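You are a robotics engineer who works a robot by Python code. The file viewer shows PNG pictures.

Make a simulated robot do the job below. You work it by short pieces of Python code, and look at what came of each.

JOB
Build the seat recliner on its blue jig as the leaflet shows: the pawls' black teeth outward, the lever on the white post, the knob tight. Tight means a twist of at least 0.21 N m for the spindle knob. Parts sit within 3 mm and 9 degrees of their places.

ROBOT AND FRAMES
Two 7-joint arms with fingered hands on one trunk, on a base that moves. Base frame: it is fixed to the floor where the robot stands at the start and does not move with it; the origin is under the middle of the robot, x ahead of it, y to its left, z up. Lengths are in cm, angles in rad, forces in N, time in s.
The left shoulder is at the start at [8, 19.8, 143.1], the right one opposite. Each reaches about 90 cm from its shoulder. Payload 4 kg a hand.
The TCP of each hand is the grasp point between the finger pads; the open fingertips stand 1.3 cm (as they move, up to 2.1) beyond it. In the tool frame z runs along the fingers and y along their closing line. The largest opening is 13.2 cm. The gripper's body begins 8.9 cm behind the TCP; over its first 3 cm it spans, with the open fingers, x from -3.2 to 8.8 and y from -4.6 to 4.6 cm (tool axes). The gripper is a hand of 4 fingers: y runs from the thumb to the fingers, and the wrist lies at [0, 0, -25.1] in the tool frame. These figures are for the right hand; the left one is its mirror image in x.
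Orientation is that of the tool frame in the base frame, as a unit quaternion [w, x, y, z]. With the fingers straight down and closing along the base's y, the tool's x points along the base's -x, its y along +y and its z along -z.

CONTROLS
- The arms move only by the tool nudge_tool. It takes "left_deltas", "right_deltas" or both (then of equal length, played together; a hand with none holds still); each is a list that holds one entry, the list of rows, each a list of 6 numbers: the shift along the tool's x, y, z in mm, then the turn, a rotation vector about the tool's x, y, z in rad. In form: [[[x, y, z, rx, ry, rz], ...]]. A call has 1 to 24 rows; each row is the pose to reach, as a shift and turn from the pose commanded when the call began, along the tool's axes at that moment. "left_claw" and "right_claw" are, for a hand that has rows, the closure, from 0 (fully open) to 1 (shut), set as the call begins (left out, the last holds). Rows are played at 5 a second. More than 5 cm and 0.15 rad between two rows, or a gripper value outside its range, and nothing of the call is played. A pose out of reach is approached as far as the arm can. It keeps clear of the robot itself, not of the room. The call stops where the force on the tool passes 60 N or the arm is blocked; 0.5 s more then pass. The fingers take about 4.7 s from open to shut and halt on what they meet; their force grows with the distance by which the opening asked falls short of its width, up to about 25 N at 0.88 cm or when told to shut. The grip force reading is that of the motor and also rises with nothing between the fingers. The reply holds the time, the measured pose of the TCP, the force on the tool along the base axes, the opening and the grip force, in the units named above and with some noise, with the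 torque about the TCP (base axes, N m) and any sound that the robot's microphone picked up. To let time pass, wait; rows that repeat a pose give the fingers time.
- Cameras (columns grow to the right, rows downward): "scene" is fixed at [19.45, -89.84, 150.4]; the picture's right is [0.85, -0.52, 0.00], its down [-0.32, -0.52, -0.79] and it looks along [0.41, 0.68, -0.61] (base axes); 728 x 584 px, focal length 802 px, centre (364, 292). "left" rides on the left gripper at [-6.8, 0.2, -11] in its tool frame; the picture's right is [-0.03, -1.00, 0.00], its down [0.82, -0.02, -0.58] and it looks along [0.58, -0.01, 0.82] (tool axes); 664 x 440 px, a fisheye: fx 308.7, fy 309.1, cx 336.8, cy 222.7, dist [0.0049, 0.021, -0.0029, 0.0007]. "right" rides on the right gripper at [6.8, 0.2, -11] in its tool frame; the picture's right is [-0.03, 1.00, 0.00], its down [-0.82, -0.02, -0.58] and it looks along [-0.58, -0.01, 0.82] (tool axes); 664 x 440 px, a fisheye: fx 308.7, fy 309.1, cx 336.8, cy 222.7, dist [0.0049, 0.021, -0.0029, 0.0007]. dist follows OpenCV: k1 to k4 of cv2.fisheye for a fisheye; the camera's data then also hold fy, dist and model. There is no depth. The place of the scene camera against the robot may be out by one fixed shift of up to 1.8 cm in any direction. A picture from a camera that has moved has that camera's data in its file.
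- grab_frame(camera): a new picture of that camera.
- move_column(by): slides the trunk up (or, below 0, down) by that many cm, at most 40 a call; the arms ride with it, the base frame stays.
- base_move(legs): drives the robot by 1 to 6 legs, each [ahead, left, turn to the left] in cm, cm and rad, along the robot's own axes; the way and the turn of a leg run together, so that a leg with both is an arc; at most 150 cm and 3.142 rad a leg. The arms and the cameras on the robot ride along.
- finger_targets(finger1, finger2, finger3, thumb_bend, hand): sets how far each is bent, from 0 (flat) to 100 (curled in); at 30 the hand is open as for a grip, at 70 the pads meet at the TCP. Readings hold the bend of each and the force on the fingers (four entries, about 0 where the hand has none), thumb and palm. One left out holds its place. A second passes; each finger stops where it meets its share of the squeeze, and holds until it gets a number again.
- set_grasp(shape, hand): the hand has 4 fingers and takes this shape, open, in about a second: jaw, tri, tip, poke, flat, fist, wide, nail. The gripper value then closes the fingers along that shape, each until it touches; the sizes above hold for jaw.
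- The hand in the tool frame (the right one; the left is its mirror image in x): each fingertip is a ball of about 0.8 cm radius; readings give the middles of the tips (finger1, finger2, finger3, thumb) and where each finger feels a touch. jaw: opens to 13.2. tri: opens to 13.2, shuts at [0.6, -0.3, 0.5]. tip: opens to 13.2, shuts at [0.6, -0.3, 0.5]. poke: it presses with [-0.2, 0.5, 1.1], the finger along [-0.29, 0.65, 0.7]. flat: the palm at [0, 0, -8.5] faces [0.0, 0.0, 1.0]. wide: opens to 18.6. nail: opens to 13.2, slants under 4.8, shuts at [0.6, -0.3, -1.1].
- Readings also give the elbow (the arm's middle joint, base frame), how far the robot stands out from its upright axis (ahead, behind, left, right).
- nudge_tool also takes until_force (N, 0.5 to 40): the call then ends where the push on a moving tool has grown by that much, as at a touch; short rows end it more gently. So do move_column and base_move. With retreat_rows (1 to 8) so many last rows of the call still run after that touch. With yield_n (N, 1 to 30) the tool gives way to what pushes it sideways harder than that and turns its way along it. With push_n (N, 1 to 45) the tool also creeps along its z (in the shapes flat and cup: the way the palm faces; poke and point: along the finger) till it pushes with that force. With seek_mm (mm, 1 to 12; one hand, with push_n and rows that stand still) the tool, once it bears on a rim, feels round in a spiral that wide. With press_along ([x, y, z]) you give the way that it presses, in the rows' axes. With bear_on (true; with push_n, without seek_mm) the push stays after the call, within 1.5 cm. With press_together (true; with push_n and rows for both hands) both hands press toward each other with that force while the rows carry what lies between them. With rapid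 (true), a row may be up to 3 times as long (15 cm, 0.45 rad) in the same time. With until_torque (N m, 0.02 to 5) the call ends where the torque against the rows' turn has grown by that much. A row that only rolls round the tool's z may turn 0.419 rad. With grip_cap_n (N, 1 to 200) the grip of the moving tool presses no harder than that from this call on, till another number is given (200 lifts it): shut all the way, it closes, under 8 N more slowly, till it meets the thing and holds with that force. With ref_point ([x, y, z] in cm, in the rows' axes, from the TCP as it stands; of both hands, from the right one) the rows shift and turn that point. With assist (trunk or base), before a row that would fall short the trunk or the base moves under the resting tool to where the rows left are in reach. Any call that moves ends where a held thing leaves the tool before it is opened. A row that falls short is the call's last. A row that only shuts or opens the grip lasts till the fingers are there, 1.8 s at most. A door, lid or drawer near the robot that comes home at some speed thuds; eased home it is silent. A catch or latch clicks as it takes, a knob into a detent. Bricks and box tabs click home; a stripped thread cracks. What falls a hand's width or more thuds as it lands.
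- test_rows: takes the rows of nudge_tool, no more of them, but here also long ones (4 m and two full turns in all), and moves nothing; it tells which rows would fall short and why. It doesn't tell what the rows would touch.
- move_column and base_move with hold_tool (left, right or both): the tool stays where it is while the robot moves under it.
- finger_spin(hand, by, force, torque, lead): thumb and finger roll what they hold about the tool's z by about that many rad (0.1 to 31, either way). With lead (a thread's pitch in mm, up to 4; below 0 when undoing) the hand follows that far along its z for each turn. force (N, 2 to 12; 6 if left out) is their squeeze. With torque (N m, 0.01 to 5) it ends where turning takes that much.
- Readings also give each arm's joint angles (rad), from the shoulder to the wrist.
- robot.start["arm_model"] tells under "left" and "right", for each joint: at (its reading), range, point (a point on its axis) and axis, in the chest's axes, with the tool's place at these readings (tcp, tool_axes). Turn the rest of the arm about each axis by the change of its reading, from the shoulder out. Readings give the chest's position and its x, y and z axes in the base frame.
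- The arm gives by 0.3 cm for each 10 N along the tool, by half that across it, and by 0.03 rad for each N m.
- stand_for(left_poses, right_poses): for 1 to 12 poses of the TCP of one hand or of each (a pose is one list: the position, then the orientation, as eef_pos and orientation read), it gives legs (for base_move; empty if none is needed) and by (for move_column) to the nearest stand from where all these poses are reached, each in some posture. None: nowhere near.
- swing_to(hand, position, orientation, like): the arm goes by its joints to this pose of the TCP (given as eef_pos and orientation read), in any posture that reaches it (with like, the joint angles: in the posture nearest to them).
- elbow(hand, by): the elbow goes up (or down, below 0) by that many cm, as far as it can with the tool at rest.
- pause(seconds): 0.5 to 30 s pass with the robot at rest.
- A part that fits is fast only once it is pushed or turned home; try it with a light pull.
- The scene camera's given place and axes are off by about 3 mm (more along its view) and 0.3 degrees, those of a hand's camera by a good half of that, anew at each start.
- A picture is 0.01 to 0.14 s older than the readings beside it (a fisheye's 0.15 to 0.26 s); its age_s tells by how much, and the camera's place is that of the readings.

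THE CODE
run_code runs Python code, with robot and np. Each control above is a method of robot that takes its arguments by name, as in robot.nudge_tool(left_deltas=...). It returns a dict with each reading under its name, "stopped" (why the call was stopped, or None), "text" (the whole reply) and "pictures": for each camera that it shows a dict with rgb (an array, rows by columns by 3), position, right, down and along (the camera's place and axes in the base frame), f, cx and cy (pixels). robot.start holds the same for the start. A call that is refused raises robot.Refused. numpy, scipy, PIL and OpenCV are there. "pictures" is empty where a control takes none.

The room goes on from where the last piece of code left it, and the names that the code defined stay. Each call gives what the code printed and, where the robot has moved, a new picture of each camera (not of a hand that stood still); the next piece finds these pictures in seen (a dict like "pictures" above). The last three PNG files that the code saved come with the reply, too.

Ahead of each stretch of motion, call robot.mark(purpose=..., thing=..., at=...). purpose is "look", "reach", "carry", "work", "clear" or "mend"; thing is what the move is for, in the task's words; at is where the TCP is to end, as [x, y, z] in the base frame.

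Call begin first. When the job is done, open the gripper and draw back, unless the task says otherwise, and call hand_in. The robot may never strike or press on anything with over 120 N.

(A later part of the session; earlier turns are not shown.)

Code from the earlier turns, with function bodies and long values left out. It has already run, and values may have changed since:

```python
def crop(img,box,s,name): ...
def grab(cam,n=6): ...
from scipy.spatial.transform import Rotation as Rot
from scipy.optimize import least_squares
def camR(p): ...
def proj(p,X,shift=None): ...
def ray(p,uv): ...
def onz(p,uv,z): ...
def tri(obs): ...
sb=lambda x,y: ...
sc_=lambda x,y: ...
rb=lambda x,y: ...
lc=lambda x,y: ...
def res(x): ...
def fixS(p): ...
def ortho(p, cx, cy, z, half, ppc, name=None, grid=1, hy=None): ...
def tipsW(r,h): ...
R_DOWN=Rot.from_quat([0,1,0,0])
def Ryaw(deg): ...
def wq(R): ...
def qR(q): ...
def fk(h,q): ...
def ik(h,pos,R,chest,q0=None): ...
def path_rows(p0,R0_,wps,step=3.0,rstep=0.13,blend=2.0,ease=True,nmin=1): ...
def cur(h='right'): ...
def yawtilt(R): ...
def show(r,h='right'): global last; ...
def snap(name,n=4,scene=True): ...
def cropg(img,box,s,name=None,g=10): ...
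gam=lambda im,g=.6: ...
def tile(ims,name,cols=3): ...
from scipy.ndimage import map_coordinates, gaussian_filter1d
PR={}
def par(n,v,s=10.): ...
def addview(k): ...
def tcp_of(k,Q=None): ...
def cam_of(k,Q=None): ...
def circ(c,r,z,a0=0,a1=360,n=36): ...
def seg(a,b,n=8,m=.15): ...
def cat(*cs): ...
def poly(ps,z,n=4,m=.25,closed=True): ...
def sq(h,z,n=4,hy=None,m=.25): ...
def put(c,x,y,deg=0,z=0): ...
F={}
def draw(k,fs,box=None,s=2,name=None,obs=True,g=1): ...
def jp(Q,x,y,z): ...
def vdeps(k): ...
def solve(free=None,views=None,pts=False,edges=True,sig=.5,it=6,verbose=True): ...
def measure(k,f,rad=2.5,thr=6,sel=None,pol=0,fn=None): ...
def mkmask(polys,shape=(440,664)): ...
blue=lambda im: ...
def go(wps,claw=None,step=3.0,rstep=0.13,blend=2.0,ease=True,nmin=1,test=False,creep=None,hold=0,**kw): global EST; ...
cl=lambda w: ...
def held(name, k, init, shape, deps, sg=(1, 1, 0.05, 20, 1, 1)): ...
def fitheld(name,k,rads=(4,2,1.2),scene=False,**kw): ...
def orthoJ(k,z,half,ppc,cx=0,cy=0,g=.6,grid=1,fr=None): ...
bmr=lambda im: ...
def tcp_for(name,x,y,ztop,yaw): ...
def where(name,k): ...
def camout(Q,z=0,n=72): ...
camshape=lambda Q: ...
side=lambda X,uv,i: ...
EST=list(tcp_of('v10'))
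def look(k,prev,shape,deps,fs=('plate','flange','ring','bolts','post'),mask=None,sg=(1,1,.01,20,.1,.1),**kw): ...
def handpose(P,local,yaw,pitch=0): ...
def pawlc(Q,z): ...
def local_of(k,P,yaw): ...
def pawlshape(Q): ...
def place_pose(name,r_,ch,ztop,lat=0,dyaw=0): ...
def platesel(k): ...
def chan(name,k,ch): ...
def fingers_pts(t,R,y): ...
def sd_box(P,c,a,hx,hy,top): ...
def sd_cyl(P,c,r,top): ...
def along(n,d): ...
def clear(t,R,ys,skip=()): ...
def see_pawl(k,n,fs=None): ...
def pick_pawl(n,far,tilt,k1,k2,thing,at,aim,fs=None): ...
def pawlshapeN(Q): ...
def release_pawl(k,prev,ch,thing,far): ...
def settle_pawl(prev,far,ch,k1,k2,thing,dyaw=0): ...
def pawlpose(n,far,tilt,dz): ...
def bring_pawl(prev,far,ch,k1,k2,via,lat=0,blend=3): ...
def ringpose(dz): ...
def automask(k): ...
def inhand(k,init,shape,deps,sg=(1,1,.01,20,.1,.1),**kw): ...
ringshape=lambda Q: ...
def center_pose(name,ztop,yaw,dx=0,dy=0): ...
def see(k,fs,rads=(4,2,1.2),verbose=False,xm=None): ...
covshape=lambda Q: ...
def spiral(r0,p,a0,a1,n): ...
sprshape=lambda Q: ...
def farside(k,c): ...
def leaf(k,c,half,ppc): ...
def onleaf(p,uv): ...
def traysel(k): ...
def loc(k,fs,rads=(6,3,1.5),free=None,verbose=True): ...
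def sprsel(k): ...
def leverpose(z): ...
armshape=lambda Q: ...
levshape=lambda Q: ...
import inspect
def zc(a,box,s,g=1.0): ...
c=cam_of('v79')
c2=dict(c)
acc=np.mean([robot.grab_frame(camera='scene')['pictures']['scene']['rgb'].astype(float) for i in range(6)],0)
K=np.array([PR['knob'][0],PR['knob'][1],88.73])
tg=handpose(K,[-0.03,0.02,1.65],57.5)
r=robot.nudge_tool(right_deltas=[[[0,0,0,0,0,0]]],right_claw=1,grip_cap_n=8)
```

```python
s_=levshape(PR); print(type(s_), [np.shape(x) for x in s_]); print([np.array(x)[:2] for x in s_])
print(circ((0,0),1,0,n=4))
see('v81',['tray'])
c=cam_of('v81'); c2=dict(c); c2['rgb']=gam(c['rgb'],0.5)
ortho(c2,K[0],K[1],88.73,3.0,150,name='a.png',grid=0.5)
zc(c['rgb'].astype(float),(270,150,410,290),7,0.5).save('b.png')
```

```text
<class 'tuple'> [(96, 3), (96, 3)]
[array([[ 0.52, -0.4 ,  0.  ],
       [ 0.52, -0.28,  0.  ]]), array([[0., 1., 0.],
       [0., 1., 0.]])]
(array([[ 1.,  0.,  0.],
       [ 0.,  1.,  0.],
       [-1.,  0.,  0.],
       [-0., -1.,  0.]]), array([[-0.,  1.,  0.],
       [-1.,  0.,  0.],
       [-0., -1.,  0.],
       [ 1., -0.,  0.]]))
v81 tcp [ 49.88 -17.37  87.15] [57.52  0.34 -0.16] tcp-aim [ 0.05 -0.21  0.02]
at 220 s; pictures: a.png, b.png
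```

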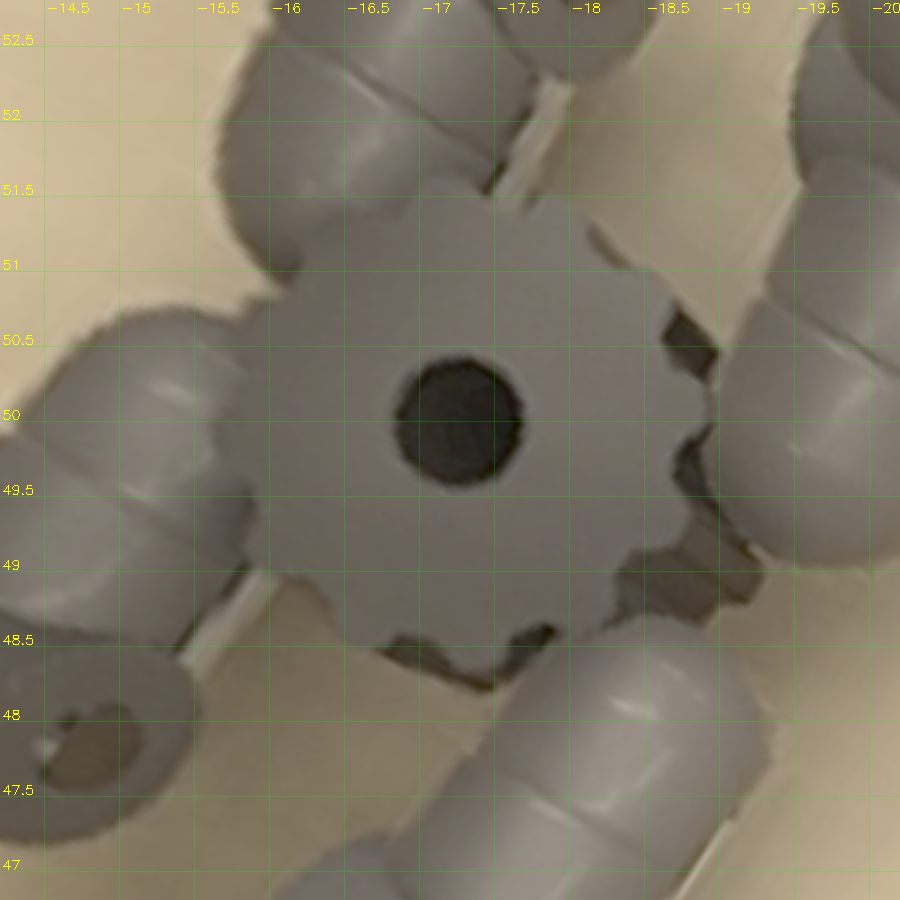

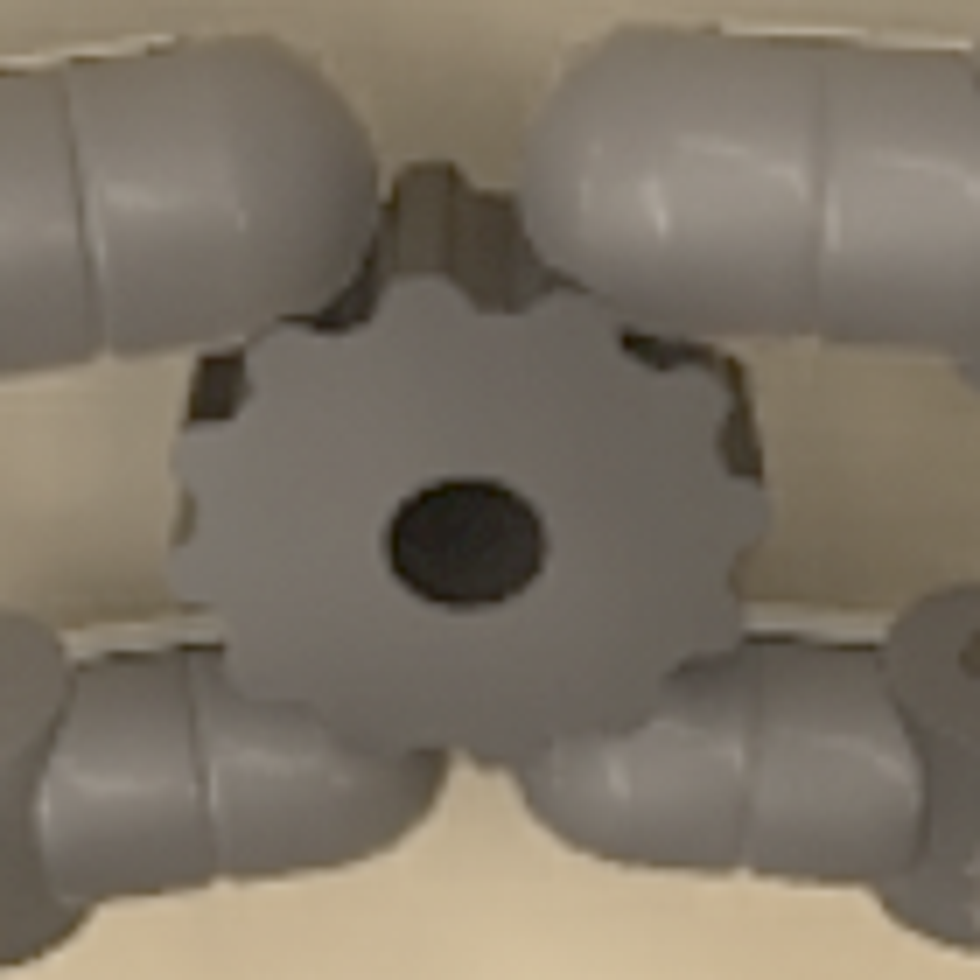

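```python
from scipy.ndimage import gaussian_filter
def knobpts(s,hh=None):
    rr_,rc,rl_,rh=s[:4]
    Ps=[];Ts=[]
    for i in range(12):
        a=30*i
        P_,T_=circ((rc*np.cos(np.radians(a)),rc*np.sin(np.radians(a))),rl_,0,a-60,a+60,5)
        Ps.append(P_);Ts.append(T_)
        b=np.radians(a+15); Ps.append([[rr_*np.cos(b),rr_*np.sin(b),0]]);Ts.append([[-np.sin(b),np.cos(b),0]])
    P_,T_=circ((0,0),rh,0,n=24);Ps.append(P_);Ts.append(T_)
    return np.vstack(Ps),np.vstack(Ts)
def edges(c,X,T,rad=2.0,thr=2.0):
    g=gaussian_filter((np.mean(c['rgb'].astype(float),2)/255)**0.5*255,0.6)
    u=np.array([proj(c,x) for x in X]); u2=np.array([proj(c,x+0.01*t) for x,t in zip(X,T)])
    d=u2-u; d/=np.linalg.norm(d,axis=1)[:,None]; n=np.c_[-d[:,1],d[:,0]]
    ss=np.arange(-rad-0.5,rad+0.51,0.125)
    out=[]
    for i in range(len(X)):
        pts=u[i]+ss[:,None]*n[i]
        pr=map_coordinates(g,[pts[:,1]-OFFPX,pts[:,0]-OFFPX],order=3,prefilter=True) if False else map_coordinates(g,[pts[:,1]-OFFPX,pts[:,0]-OFFPX],order=1)
        gr=np.abs(gaussian_filter1d(pr,3,order=1))*8
        j=np.argmax(gr[4:-4])+4
        if gr[j]>thr and 4<j<len(ss)-5: out.append((i,pts[j],n[i],min(1,gr[j]/8)))
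    return out
OFFPX=0
def kworld(p,s):
    P_,T_=knobpts(s); R_=Rot.from_euler('ZYX',p[3:6],degrees=True)
    return R_.apply(P_)+p[:3],R_.apply(T_)
def kfit(views,p,s,fs=False,sig=(1,1,1,30,3,3),rads=(2.5,1.5,1.0)):
    p=np.array(p,float);s=np.array(s,float);pm=p.copy()
    for rad in rads:
        cs=[cam_of(v) for v in views]
        X,T=kworld(p,s); E=[edges(c,X,T,rad) for c in cs]
        def f(x):
            X,_=kworld(x[:6],x[6:] if fs else s); r=[]
            for c,e in zip(cs,E):
                r+= [w*np.dot(proj(c,X[i])-q,n)/0.3 for i,q,n,w in e]
            return np.r_[r,(x[:6]-pm)/np.array(sig)]
        o=least_squares(f,np.r_[p,s] if fs else p,loss='cauchy',f_scale=1.5)
        p=o.x[:6]; s=o.x[6:] if fs else s
    return p,s,[len(e) for e in E],np.median(np.abs(o.fun))*0.3
def kdraw(v,p,s,name,box=(270,150,410,290),sc=7,hh=1.4):
    from PIL import ImageDraw
    c=cam_of(v); im=zc(c['rgb'].astype(float),box,sc,0.5); d=ImageDraw.Draw(im)
    X,_=kworld(p,s); R_=Rot.from_euler('ZYX',p[3:6],degrees=True)
    for XX,col in ((X,(0,255,0)),(X[:72]+R_.apply([0,0,-hh]),(255,0,0))):
        for x in XX:
            u=(proj(c,x)+0.5-np.array(box[:2]))*sc; d.ellipse([u[0]-1.5,u[1]-1.5,u[0]+1.5,u[1]+1.5],fill=col)
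    im.save(name)
KS=[1.35,1.35,0.25,0.42]
for vs in (['v79','v80'],):
    kp,KS,ne,md=kfit(vs,[K[0],K[1],88.73,-2.5,0,0],KS,fs=True,sig=(1,1,1,30,.01,.01)); print(kp,KS,ne,md)
kdraw('v80',kp,KS,'a.png')
kp2,_,ne,md=kfit(['v81'],[49.9,-17.35,88.9,5,0,0],KS); print(kp2,ne,md)
kdraw('v81',kp2,KS,'b.png')
print(np.round(local_of('v81',kp2[:3],kp2[3]),3))
```

```text
[ 49.78 -17.27  88.79  -2.61   0.    -0.  ] [1.39 1.36 0.23 0.41] [93, 89] 0.20191016878932147
[ 49.82 -17.56  89.17   4.51   0.4   -0.1 ] [92] 0.16685318929579565
[ -0.21  -0.05   2.02 -53.01  -0.08   0.36]
at 220 s; pictures: a.png, b.png
```

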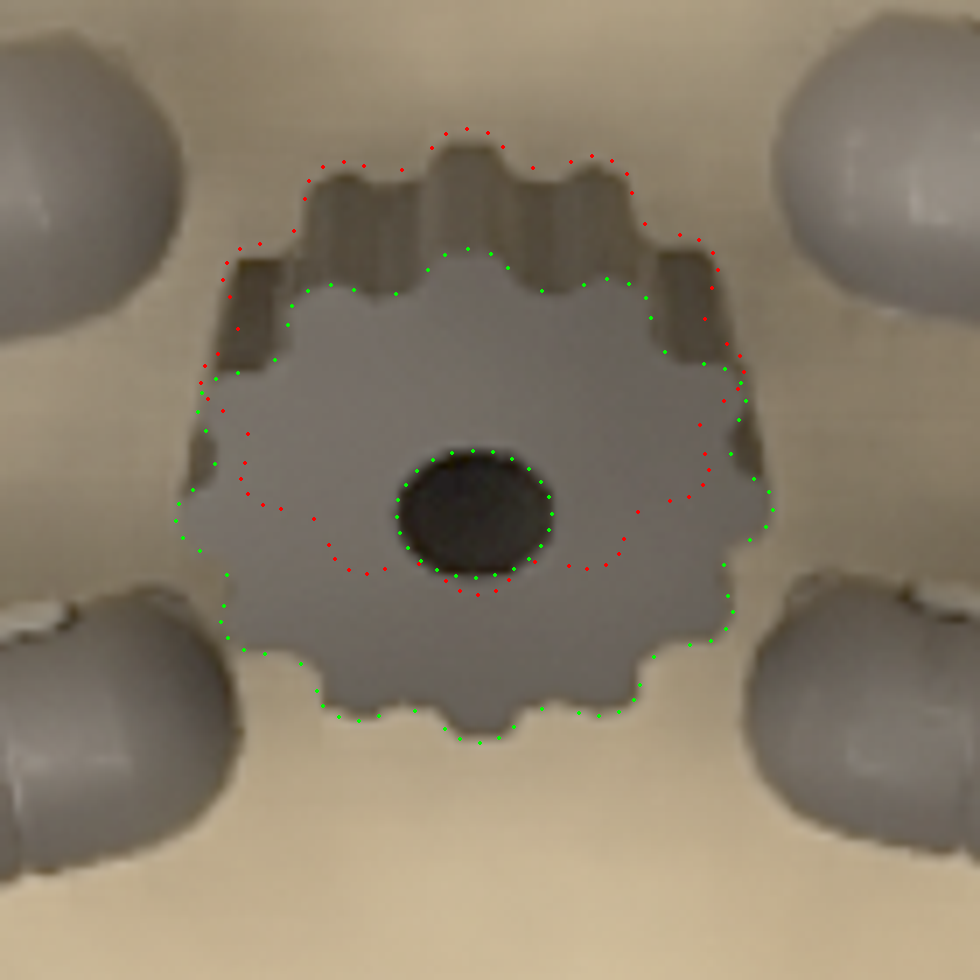

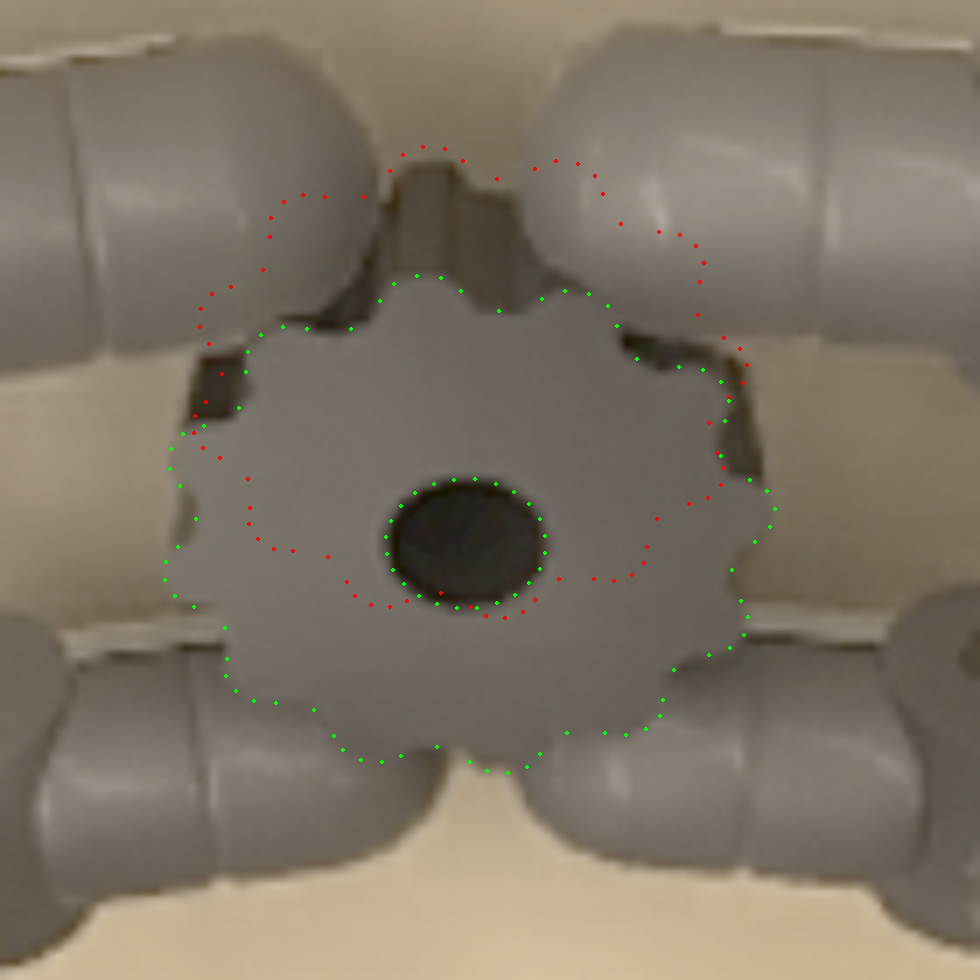

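```python
SP=np.array([PR['jig'][0],PR['jig'][1]]); print(PR['jig'])
KL=np.array([-0.04,-0.05,1.8])
tg=handpose(np.array([SP[0],SP[1],95.85+1.8+0.8]),KL,165); print(tg[0])
p0=EST[0].copy()
wps=[(p0+[0,0,3.0],None),(np.array([50.3,-22,96.5]),Ryaw(80)),(np.array([tg[0][0],tg[0][1]+3,99.0]),Ryaw(158)),tg]
t_=go(wps,test=True)
print(t_['text'] if isinstance(t_,dict) else t_)
```

```text
[ 52.88 -51.51  -5.29]
[ 52.83 -51.54  96.65]
18 every row is in reach
right fingertips at the last pose, as now bent (base frame): [[54.3, -53.0, 97.4], [50.9, -51.9, 97.4], [51.4, -50.1, 97.4], [54.9, -50.7, 97.5]]
None
at 220 s; pictures: scene
```

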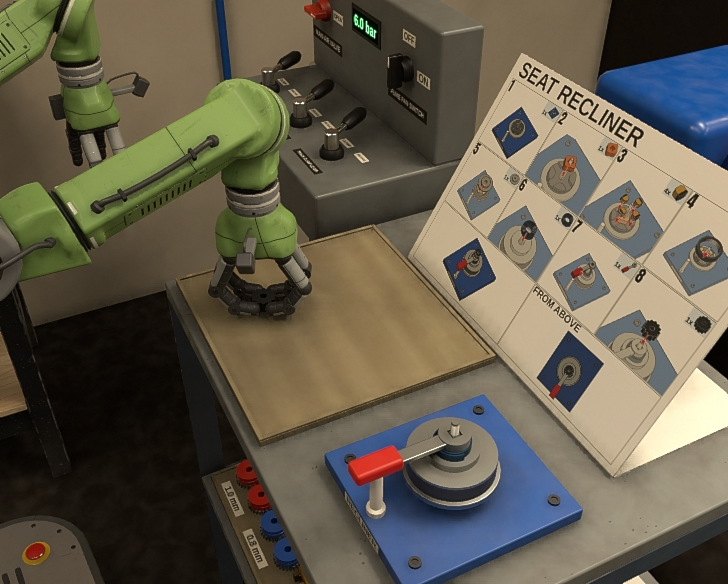

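```python
tg=handpose(np.array([SP[0],SP[1],95.85+1.8+1.0]),KL,165)
wps[-1]=tg
robot.mark(purpose='carry',thing='spindle knob',at=[float(tg[0][0]),float(tg[0][1]),95.6])
r=go(wps,blend=1.5)
see('v82',['plate','flange','bolts'])
draw('v82',['plate','flange','bolts','sptop','post'],name='a.png',g=1)
```

```text
stopped: None | t 224.8
 pos [52.87, -51.52, 96.63] ypr [164.83   0.11  -0.02] F [-1.0, 0.4, -0.4] M [-0.01, 0.02, 0.01]
 w 0.77 gf 7.9 bend [74.0, 75.0, 74.0, 57.0] ff [7.7, 5.0, 7.4, 0.0, 4.3, 0.0] 
 tips [[1.73, 0.98, -1.18], [-1.84, 0.92, -1.2], [-1.81, -1.06, -1.25], [1.83, -1.26, -1.23]] 
 q [0.618, 0.412, 0.951, 0.365, 2.405, 2.138, -2.663] elbow [27.47, -33.52, 120.43] chest [0.26, -0.14, 135.97]
  > right_touch: [[1.4, 0.63, -1.24], [-1.33, 0.64, -1.21], [-1.45, -0.64, -1.24], [1.31, -0.99, -1.18]]
  > right joints allow a turn about the tool's z of: [5.934, -0.349]
 rows 18 aim [ 52.83 -51.54  96.85] meas-aim [ 0.04  0.02 -0.22]
v82 tcp [ 52.83 -51.32  96.47] [164.87   0.05  -0.13] tcp-aim [ 0.    0.23 -0.38]
at 225 s; pictures: scene, right, a.png
```

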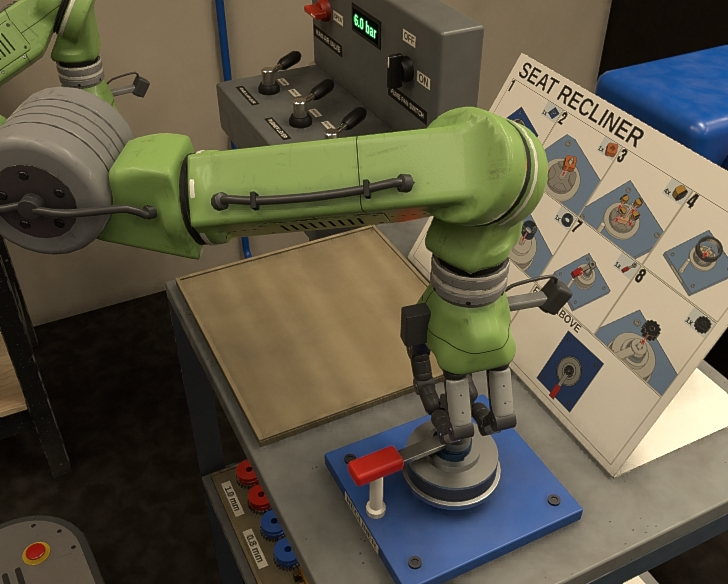

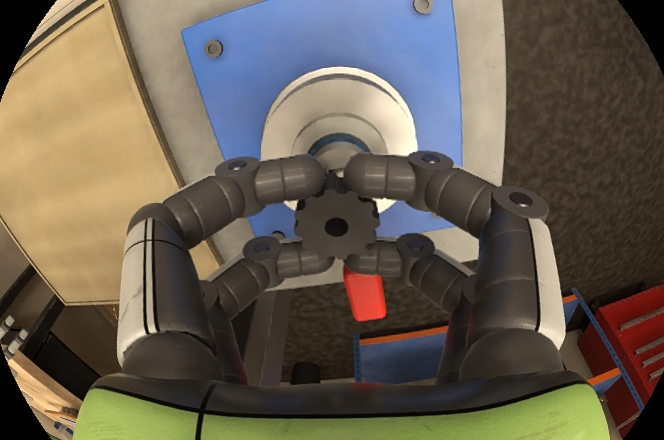

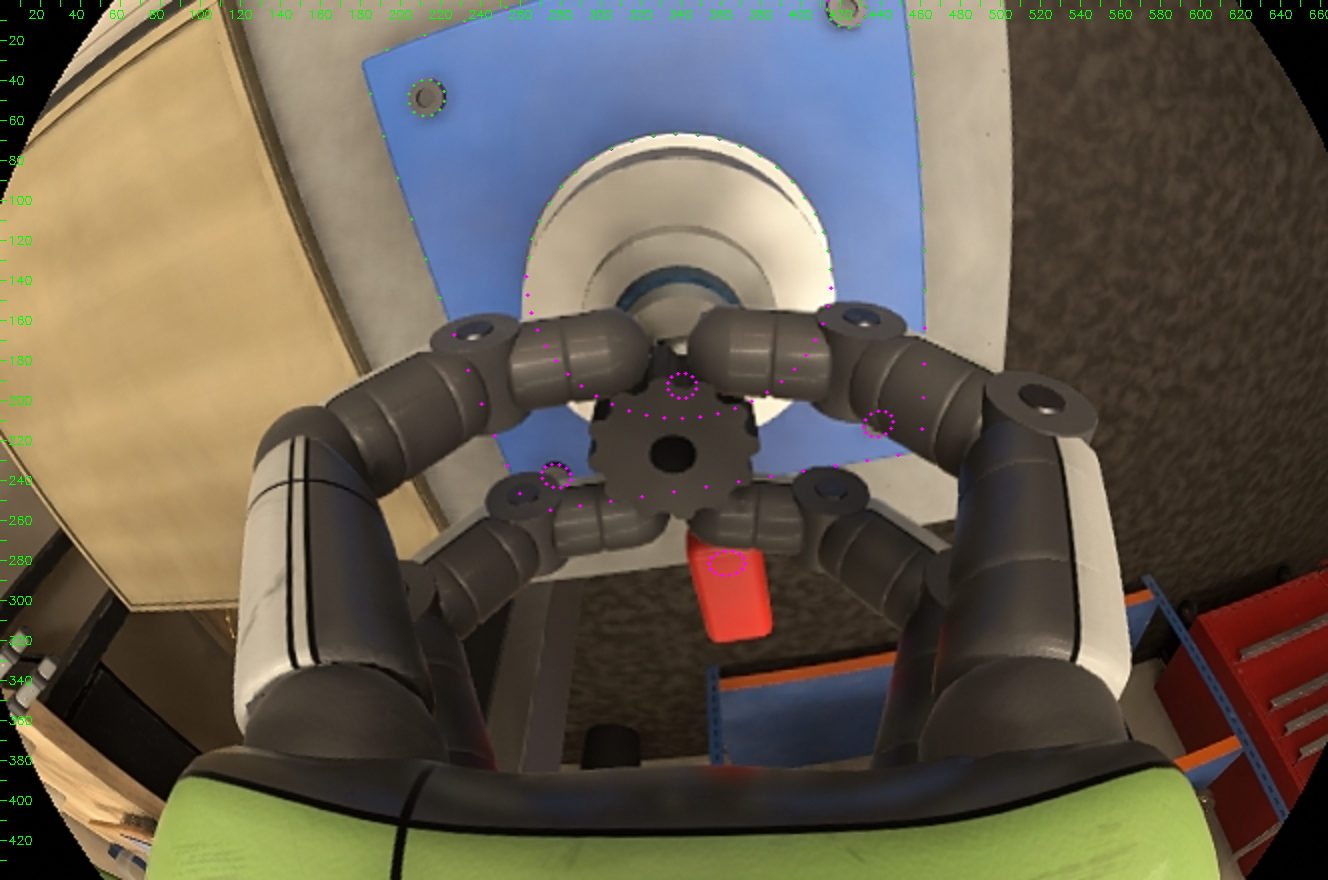

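```python
def hand2world(k,loc):
    t_,R_=tcp_of(k)
    return t_+ (R_*R_DOWN.inv()).apply(loc)
def kin(k,loc,dyaw,name='b.png'):
    t_,R_=tcp_of(k); y_=yawtilt(R_)[0]
    P_=hand2world(k,loc)
    kp,_,ne,md=kfit([k],[*P_,y_+dyaw,0,0],KS)
    kdraw(k,kp,KS,name,hh=1.2)
    l=np.array(local_of(k,kp[:3],kp[3]))
    # slide along the view ray to the four-finger middle in x
    cpos=np.array([-6.8,0.2,11.0]); d=l[:3]-cpos; l2=cpos+d*((-0.04-cpos[0])/d[0])
    W=hand2world(k,l2)
    print('fit',kp,ne,round(md,2),'local',l); print(' local(x fixed)',l2,'world-spindle',W-np.r_[SP,0])
    return l2,W,kp
l2,W,kp=kin('v82',[-0.21,-0.05,2.02],-53)
acc=np.mean([robot.grab_frame(camera='scene')['pictures']['scene']['rgb'].astype(float) for i in range(6)],0)
zc(acc,(405,380,525,480),10,0.55).save('a.png')
```

```text
fit [ 53.05 -51.33  98.48 112.13   0.46   0.5 ] [89] 0.14 local [ -0.22  -0.05   2.01 -52.73   0.07   0.12]
 local(x fixed) [-0.04 -0.06  1.77] world-spindle [ 0.    0.23 98.24]
at 225 s; pictures: b.png, a.png
```

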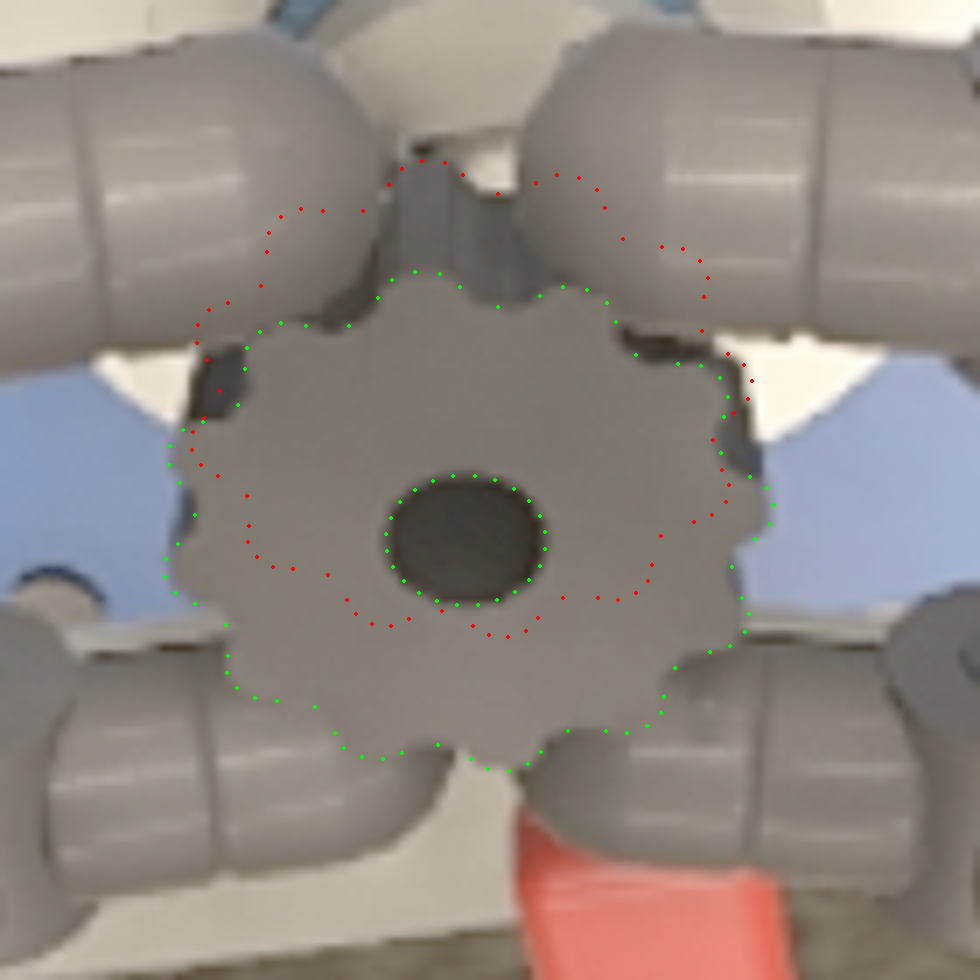

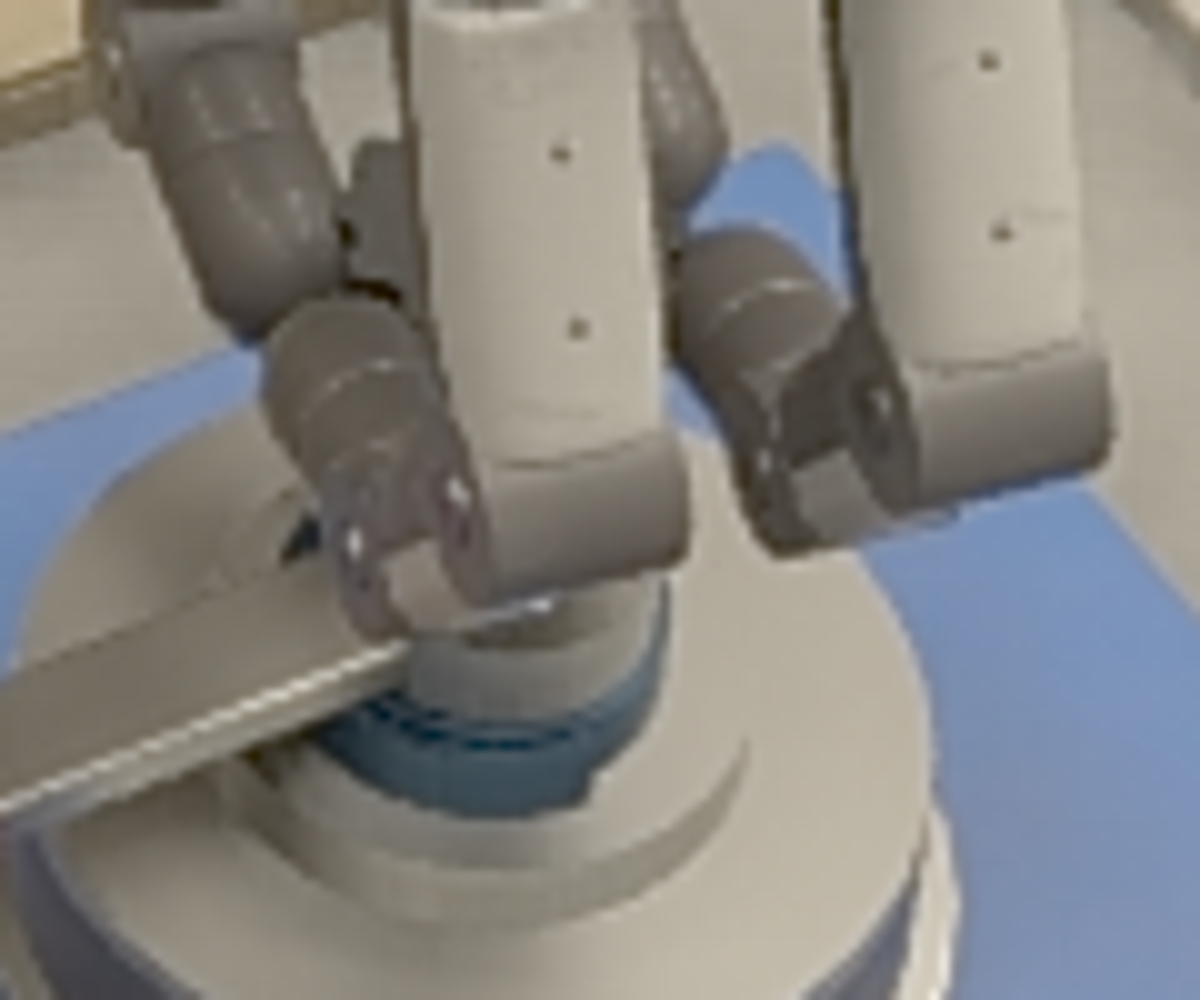

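```python
KL=np.array([-0.1,-0.055,1.85])
W=hand2world('v82',KL); e=W[:2]-SP; print(e)
p=EST[0]+np.r_[-0.7*e,-0.4]
r=go([(p,None)],step=0.2,nmin=3,until_force=4)
see('v83',['plate','flange','bolts'])
W=hand2world('v83',KL); print('off',W[:2]-SP,'bottom',W[2]-1.8)
```

```text
[0.06 0.21]
stopped: None | t 226.0
 pos [52.85, -51.84, 95.97] ypr [164.83  -0.02  -0.11] F [0.3, 0.0, -0.1] M [-0.01, 0.01, 0.03]
 w 0.77 gf 8.0 bend [74.0, 75.0, 74.0, 57.0] ff [7.7, 5.1, 7.2, 0.0, 4.2, 0.0] 
 tips [[1.73, 0.98, -1.18], [-1.84, 0.92, -1.2], [-1.81, -1.06, -1.25], [1.83, -1.26, -1.23]] 
 q [0.621, 0.424, 0.925, 0.363, 2.416, 2.119, -2.656] elbow [27.57, -33.93, 120.55] chest [0.27, -0.15, 135.97]
  > right_touch: [[1.38, 0.71, -1.28], [-1.32, 0.61, -1.19], [-1.37, -0.72, -1.17], [1.32, -0.96, -1.19]]
  > right joints allow a turn about the tool's z of: [5.934, -0.349]
 rows 5 aim [ 52.79 -51.47  96.07] meas-aim [ 0.06 -0.37 -0.1 ]
v83 tcp [ 52.91 -51.43  96.09] [164.87  -0.    -0.15] tcp-aim [0.11 0.04 0.01]
off [0.13 0.1 ] bottom 96.13748324813163
at 226 s; pictures: scene, right
```

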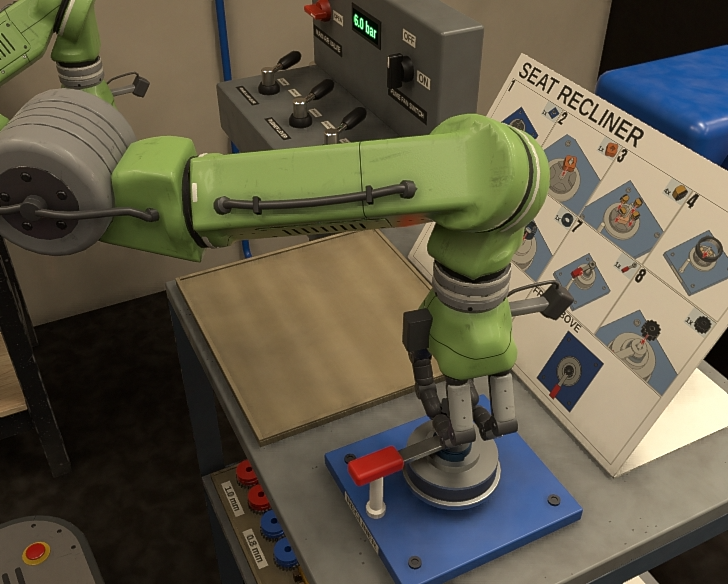

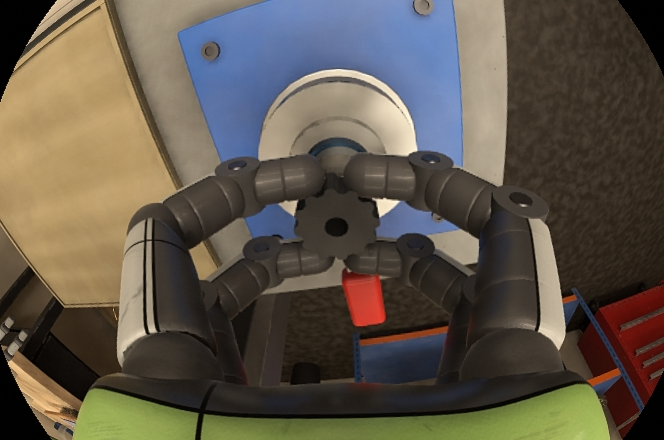

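```python
e=W[:2]-SP
p=EST[0]+np.r_[-0.8*e,-0.1]
r=go([(p,None),(p+[0,0,-0.9],None)],step=0.12,blend=0.03,until_force=4)
see('v84',['plate','flange','bolts'])
W=hand2world('v84',KL); print('off',W[:2]-SP,'bottom',W[2]-1.8)
l2,W2,kp=kin('v84',[-0.21,-0.05,2.02],-53)
```

```text
stopped: None | t 228.6
 pos [52.7, -51.76, 95.01] ypr [164.83   0.11  -0.02] F [1.0, 0.3, 1.2] M [0.01, 0.01, 0.0]
 w 0.76 gf 8.3 bend [74.0, 75.0, 74.0, 57.0] ff [8.2, 5.0, 7.7, 0.0, 4.8, 0.1] 
 tips [[1.73, 0.98, -1.18], [-1.84, 0.92, -1.2], [-1.81, -1.06, -1.25], [1.83, -1.26, -1.23]] 
 q [0.623, 0.417, 0.906, 0.374, 2.431, 2.093, -2.644] elbow [27.57, -34.03, 120.0] chest [0.29, -0.11, 135.97]
  > right_touch: [[1.49, 0.74, -1.21], [-1.18, 0.48, -1.17], [-1.48, -0.66, -1.27], [1.31, -0.93, -1.19]]
  > right joints allow a turn about the tool's z of: [5.934, -0.349]
 rows 11 aim [ 52.8  -51.51  95.09] meas-aim [-0.1  -0.25 -0.08]
v84 tcp [ 52.77 -51.56  95.12] [164.88   0.1   -0.07] tcp-aim [-0.03 -0.05  0.04]
off [-0.01 -0.02] bottom 95.17365611714695
fit [ 52.98 -51.56  97.12 112.12  -0.22  -0.18] [91] 0.15 local [ -0.2   -0.06   2.   -52.75  -0.     0.12]
 local(x fixed) [-0.04 -0.06  1.77] world-spindle [-0.06 -0.   96.9 ]
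at 229 s; pictures: scene, right, b.png
```

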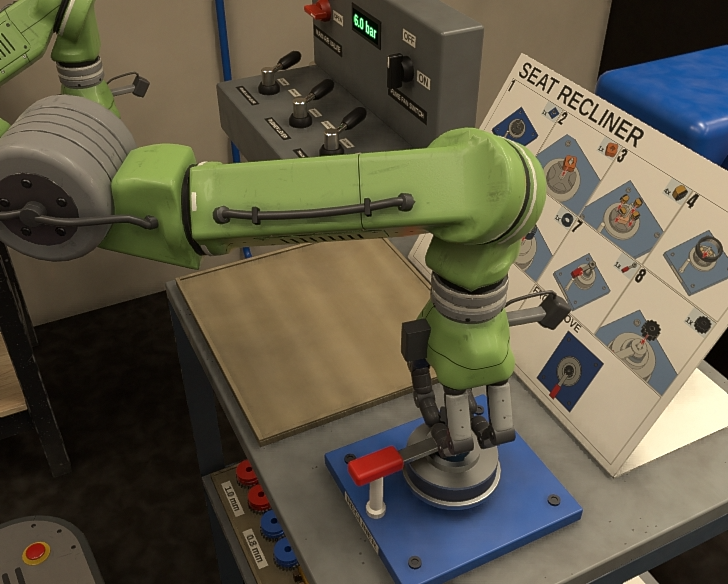

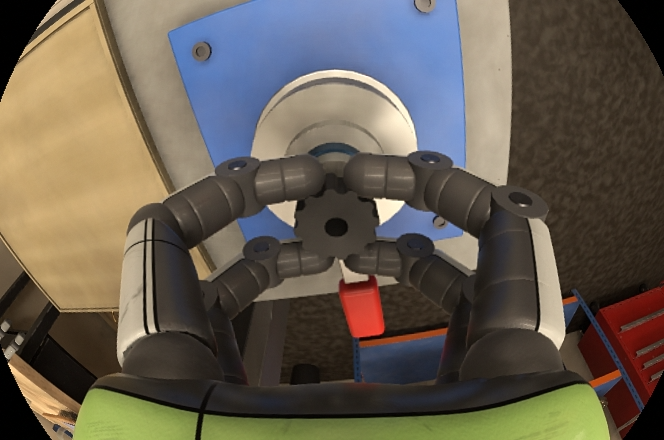

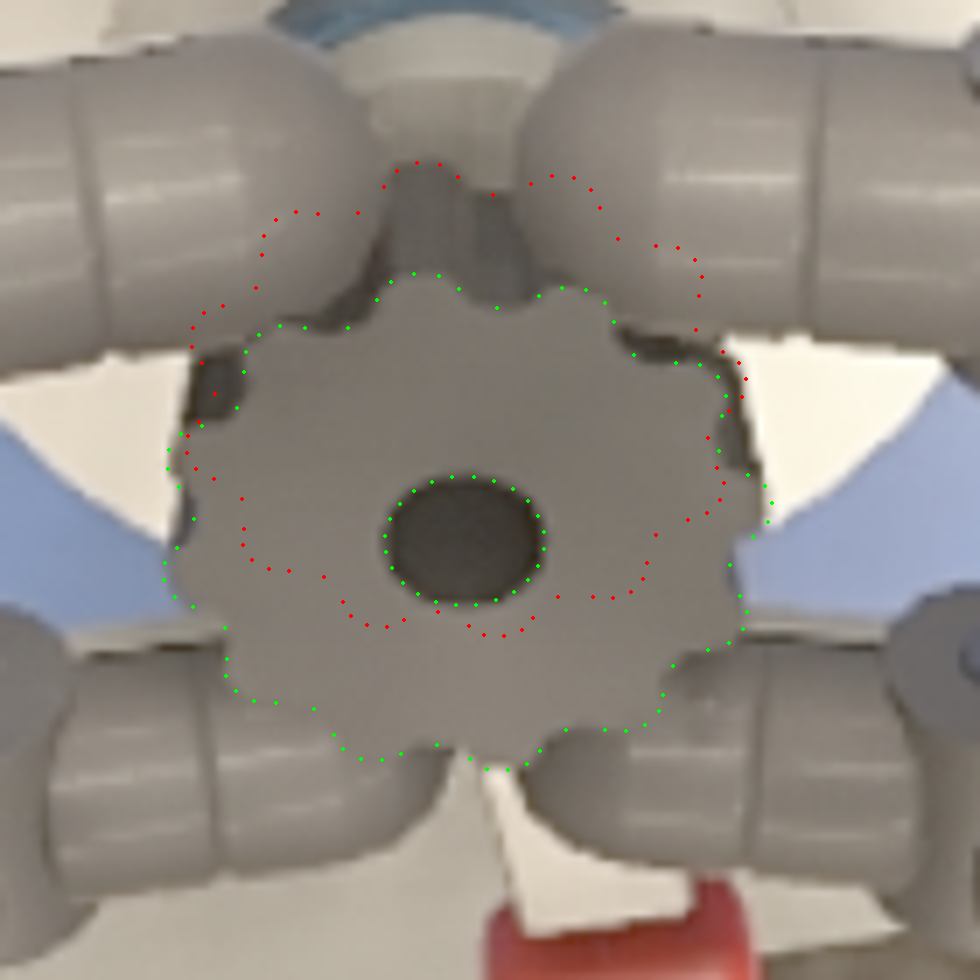

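```python
robot.mark(purpose='work',thing='spindle knob',at=[float(SP[0]),float(SP[1]),94.5])
def rolls(total,n,ramp=2):
    w=np.ones(n)
    for i in range(ramp):
        w[i]=w[-1-i]=(i+1)/(ramp+1)
    a=np.cumsum(w)/w.sum()*total
    return [[0,0,0,0,0,float(x)] for x in a]
rows=rolls(5.6,24); print(np.diff([x[5] for x in rows]).max())
r=robot.nudge_tool(right_deltas=[rows],push_n=4,until_torque=0.13); show(r); print(r['text'][:600])
see('v85',['plate','flange','bolts'],xm=None)
W=hand2world('v85',KL); print('off',W[:2]-SP,'bottom',W[2]-1.8)
l2,W2,kp=kin('v85',[-0.21,-0.05,2.02],-53)
```

```text
0.25454545454545485
stopped: None | t 233.8
 pos [52.78, -51.73, 94.77] ypr [-155.76    0.11    0.02] F [1.9, 1.9, 3.0] M [0.02, -0.02, 0.01]
 w 0.53 gf 7.7 bend [74.0, 75.0, 74.0, 58.0] ff [13.3, 7.9, 11.2, 0.0, 8.4, 0.0] 
 tips [[1.79, 0.92, -1.23], [-1.78, 0.81, -1.09], [-1.86, -0.91, -1.17], [1.87, -1.08, -1.18]] 
 q [0.623, 0.637, 0.185, 1.072, 2.218, 2.424, 2.74] elbow [28.07, -34.02, 114.01] chest [0.25, -0.07, 136.01]
  > right_touch: [[1.33, 0.76, -1.12], [-1.44, 0.59, -1.21], [-1.38, -0.56, -1.21], [1.4, -0.82, -1.21]]
  > right joints allow a turn about the tool's z of: [0.175, -5.934]
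time_s: 233.8
left_eef_pos: [41.86, 20.12, 90.1]
left_orientation: [-0.001, 0.0, 1.0, 0.001]
left_force: [0.2, -0.2, 1.4]
left_moment: [-0.03, -0.01, 0.0]
left_width: 13.18
left_gripper_force: 0.0
left_shape: jaw
left_bend: [30.0, 30.0, 30.0, 30.0]
left_finger forces: [0.0, 0.0, 0.1, 0.0, 0.0, 0.1]
left_fingertips: [[-1.79, 7.43, 0.46], [1.76, 7.44, 0.49], [1.76, -7.33, 0.51], [-1.77, -7.37, 0.58]]
left_joint angles: [0.01, -0.34, 0.745, 1.581, 2.051, 2.632, -2.67]
left_elbow: [12.08, 19.57, 106.12]
right_eef_pos: [52.78, -51.73, 94.77]
right_orientation: [0.0, 0.978, 0.21, 0.001]
right_force:
v85 tcp [ 52.81 -51.49  94.74] [-155.77    0.12   -0.07] tcp-aim [ 0.05  0.06 -0.38]
off [-0.   0.1] bottom 94.7943814401833
fit [  53.01  -51.4    96.78 -206.9     0.36   -0.44] [95] 0.18 local [ -0.22  -0.01   2.03 -51.14  -0.02   0.14]
 local(x fixed) [-0.04 -0.02  1.79] world-spindle [-0.04  0.04 96.53]
at 234 s; pictures: scene, right, b.png
```

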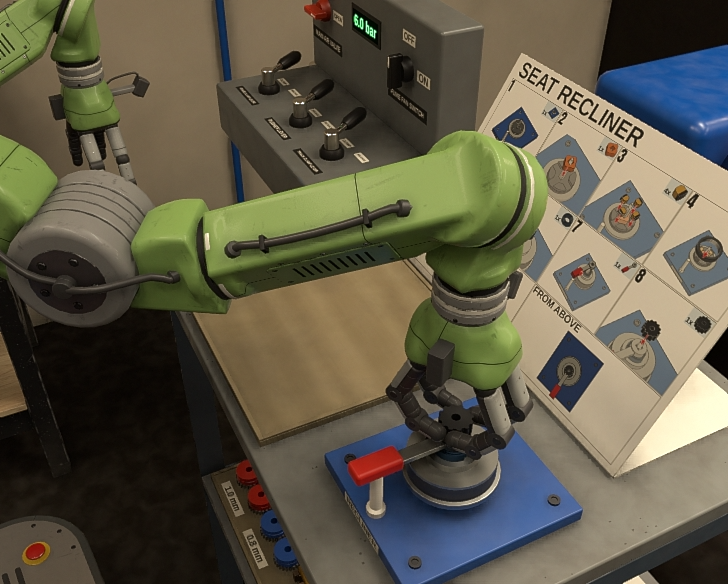

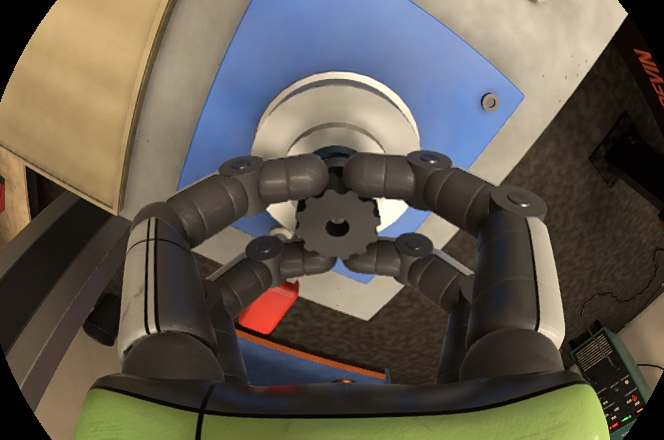

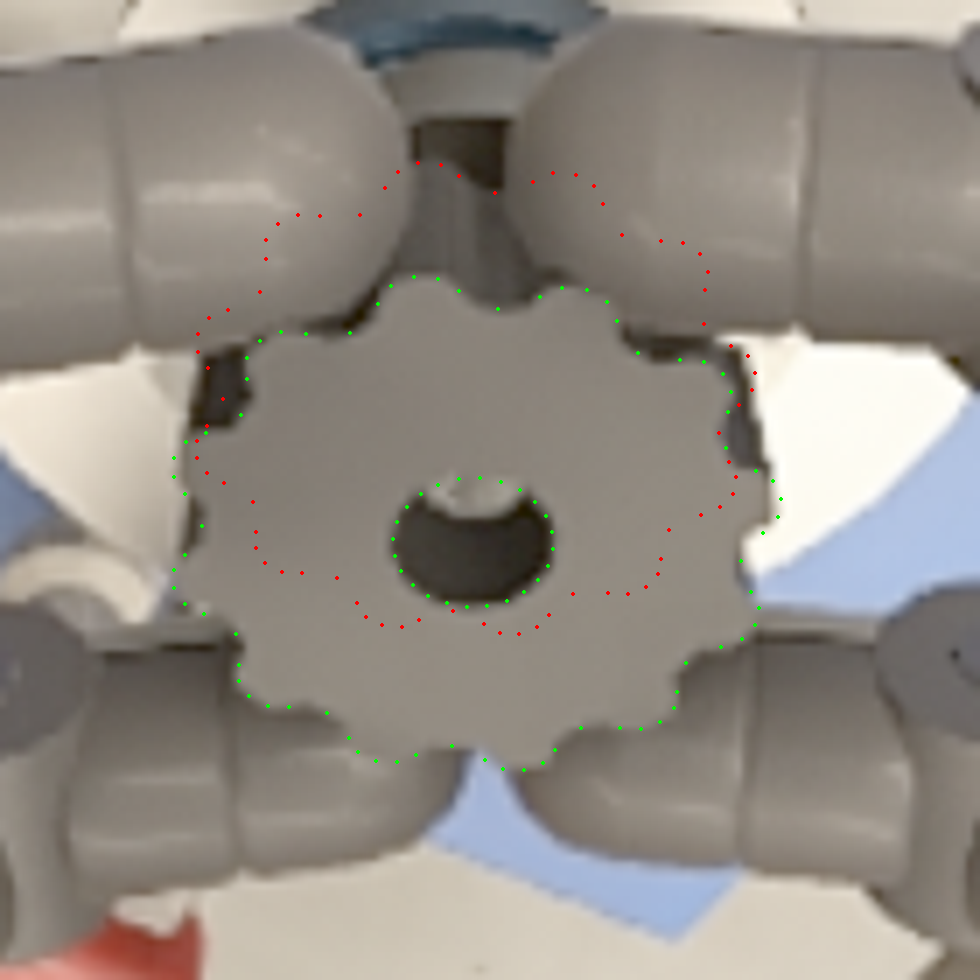

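```python
r=robot.nudge_tool(right_deltas=[[[0,0,0,0,0,0]]],right_claw=cl(2.8)); show(r)
if r['right_width']>2.4:
    rows=rolls(-np.radians(324),17)
    for i,x in enumerate(rows): x[2]=-2.5
    print(np.abs(np.diff([x[5] for x in rows])).max())
    rows=[[0,0,-2.5,0,0,0]]+rows
    r=robot.nudge_tool(right_deltas=[rows]); show(r)
    see('v86',['plate','flange','bolts'])
    def konsp(k,z0,yaw0,name='b.png'):
        kp,_,ne,md=kfit([k],[SP[0],SP[1],z0,yaw0,0,0],KS,sig=(0.01,0.01,1,30,.01,.01),rads=(4,2,1.2))
        kdraw(k,kp,KS,name,hh=1.2); print('knob',np.round(kp,3).tolist(),ne,round(md,2),'local',np.round(local_of(k,kp[:3],kp[3]),2)); return kp
    kp85=konsp('v85',96.6,-206.9,'a.png')
    kp86=konsp('v86',96.6,-206.9)
```

```text
stopped: None | t 236.2
 pos [52.8, -51.71, 94.78] ypr [-155.76    0.14   -0.09] F [-0.6, 0.1, -0.3] M [0.02, -0.01, -0.01]
 w 2.83 gf 0.1 bend [66.0, 66.0, 66.0, 51.0] ff [0.0, 0.1, 0.0, 0.0, 0.0, 0.1] 
 tips [[1.83, 2.22, -1.0], [-1.79, 2.17, -1.14], [-1.81, -2.32, -1.0], [1.9, -2.19, -1.12]] 
 q [0.621, 0.637, 0.187, 1.072, 2.215, 2.428, 2.74] elbow [28.07, -34.02, 114.01] chest [0.18, -0.14, 136.12]
  > left_mean force: [-0.11, -0.19, -0.04]
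  > right_mean force: [-0.21, 0.6, 0.81]
  > right joints allow a turn about the tool's z of: [0.175, -5.934]
0.3769911184307757
stopped: None | t 240.1
 pos [52.8, -51.82, 94.64] ypr [168.41  -0.14  -0.22] F [0.4, -0.3, -0.2] M [0.0, -0.01, 0.0]
 w 2.84 gf 0.1 bend [67.0, 66.0, 66.0, 51.0] ff [0.0, 0.0, 0.0, 0.0, 0.0, 0.1] 
 tips [[1.83, 2.22, -1.0], [-1.79, 2.17, -1.14], [-1.79, -2.22, -1.02], [1.9, -2.19, -1.12]] 
 q [0.623, 0.436, 0.845, 0.426, 2.419, 2.114, -2.717] elbow [27.74, -34.06, 119.54] chest [0.18, -0.14, 136.12]
  > right joints allow a turn about the tool's z of: [5.934, -0.349]
v86 tcp [ 52.78 -51.62  94.65] [168.31  -0.15  -0.14] tcp-aim [-0.03 -0.12 -0.09]
knob [52.984, -51.408, 96.743, -206.93, 0.0, -0.0] [95] 0.2 local [ -0.2   -0.01   2.   -51.16  -0.02   0.14]
knob [52.994, -51.506, 96.671, -207.014, 0.0, -0.001] [95] 0.19 local [ -0.18  -0.16   2.02 -15.32   0.18   0.1 ]
at 240 s; pictures: scene, right, a.png, b.png
```

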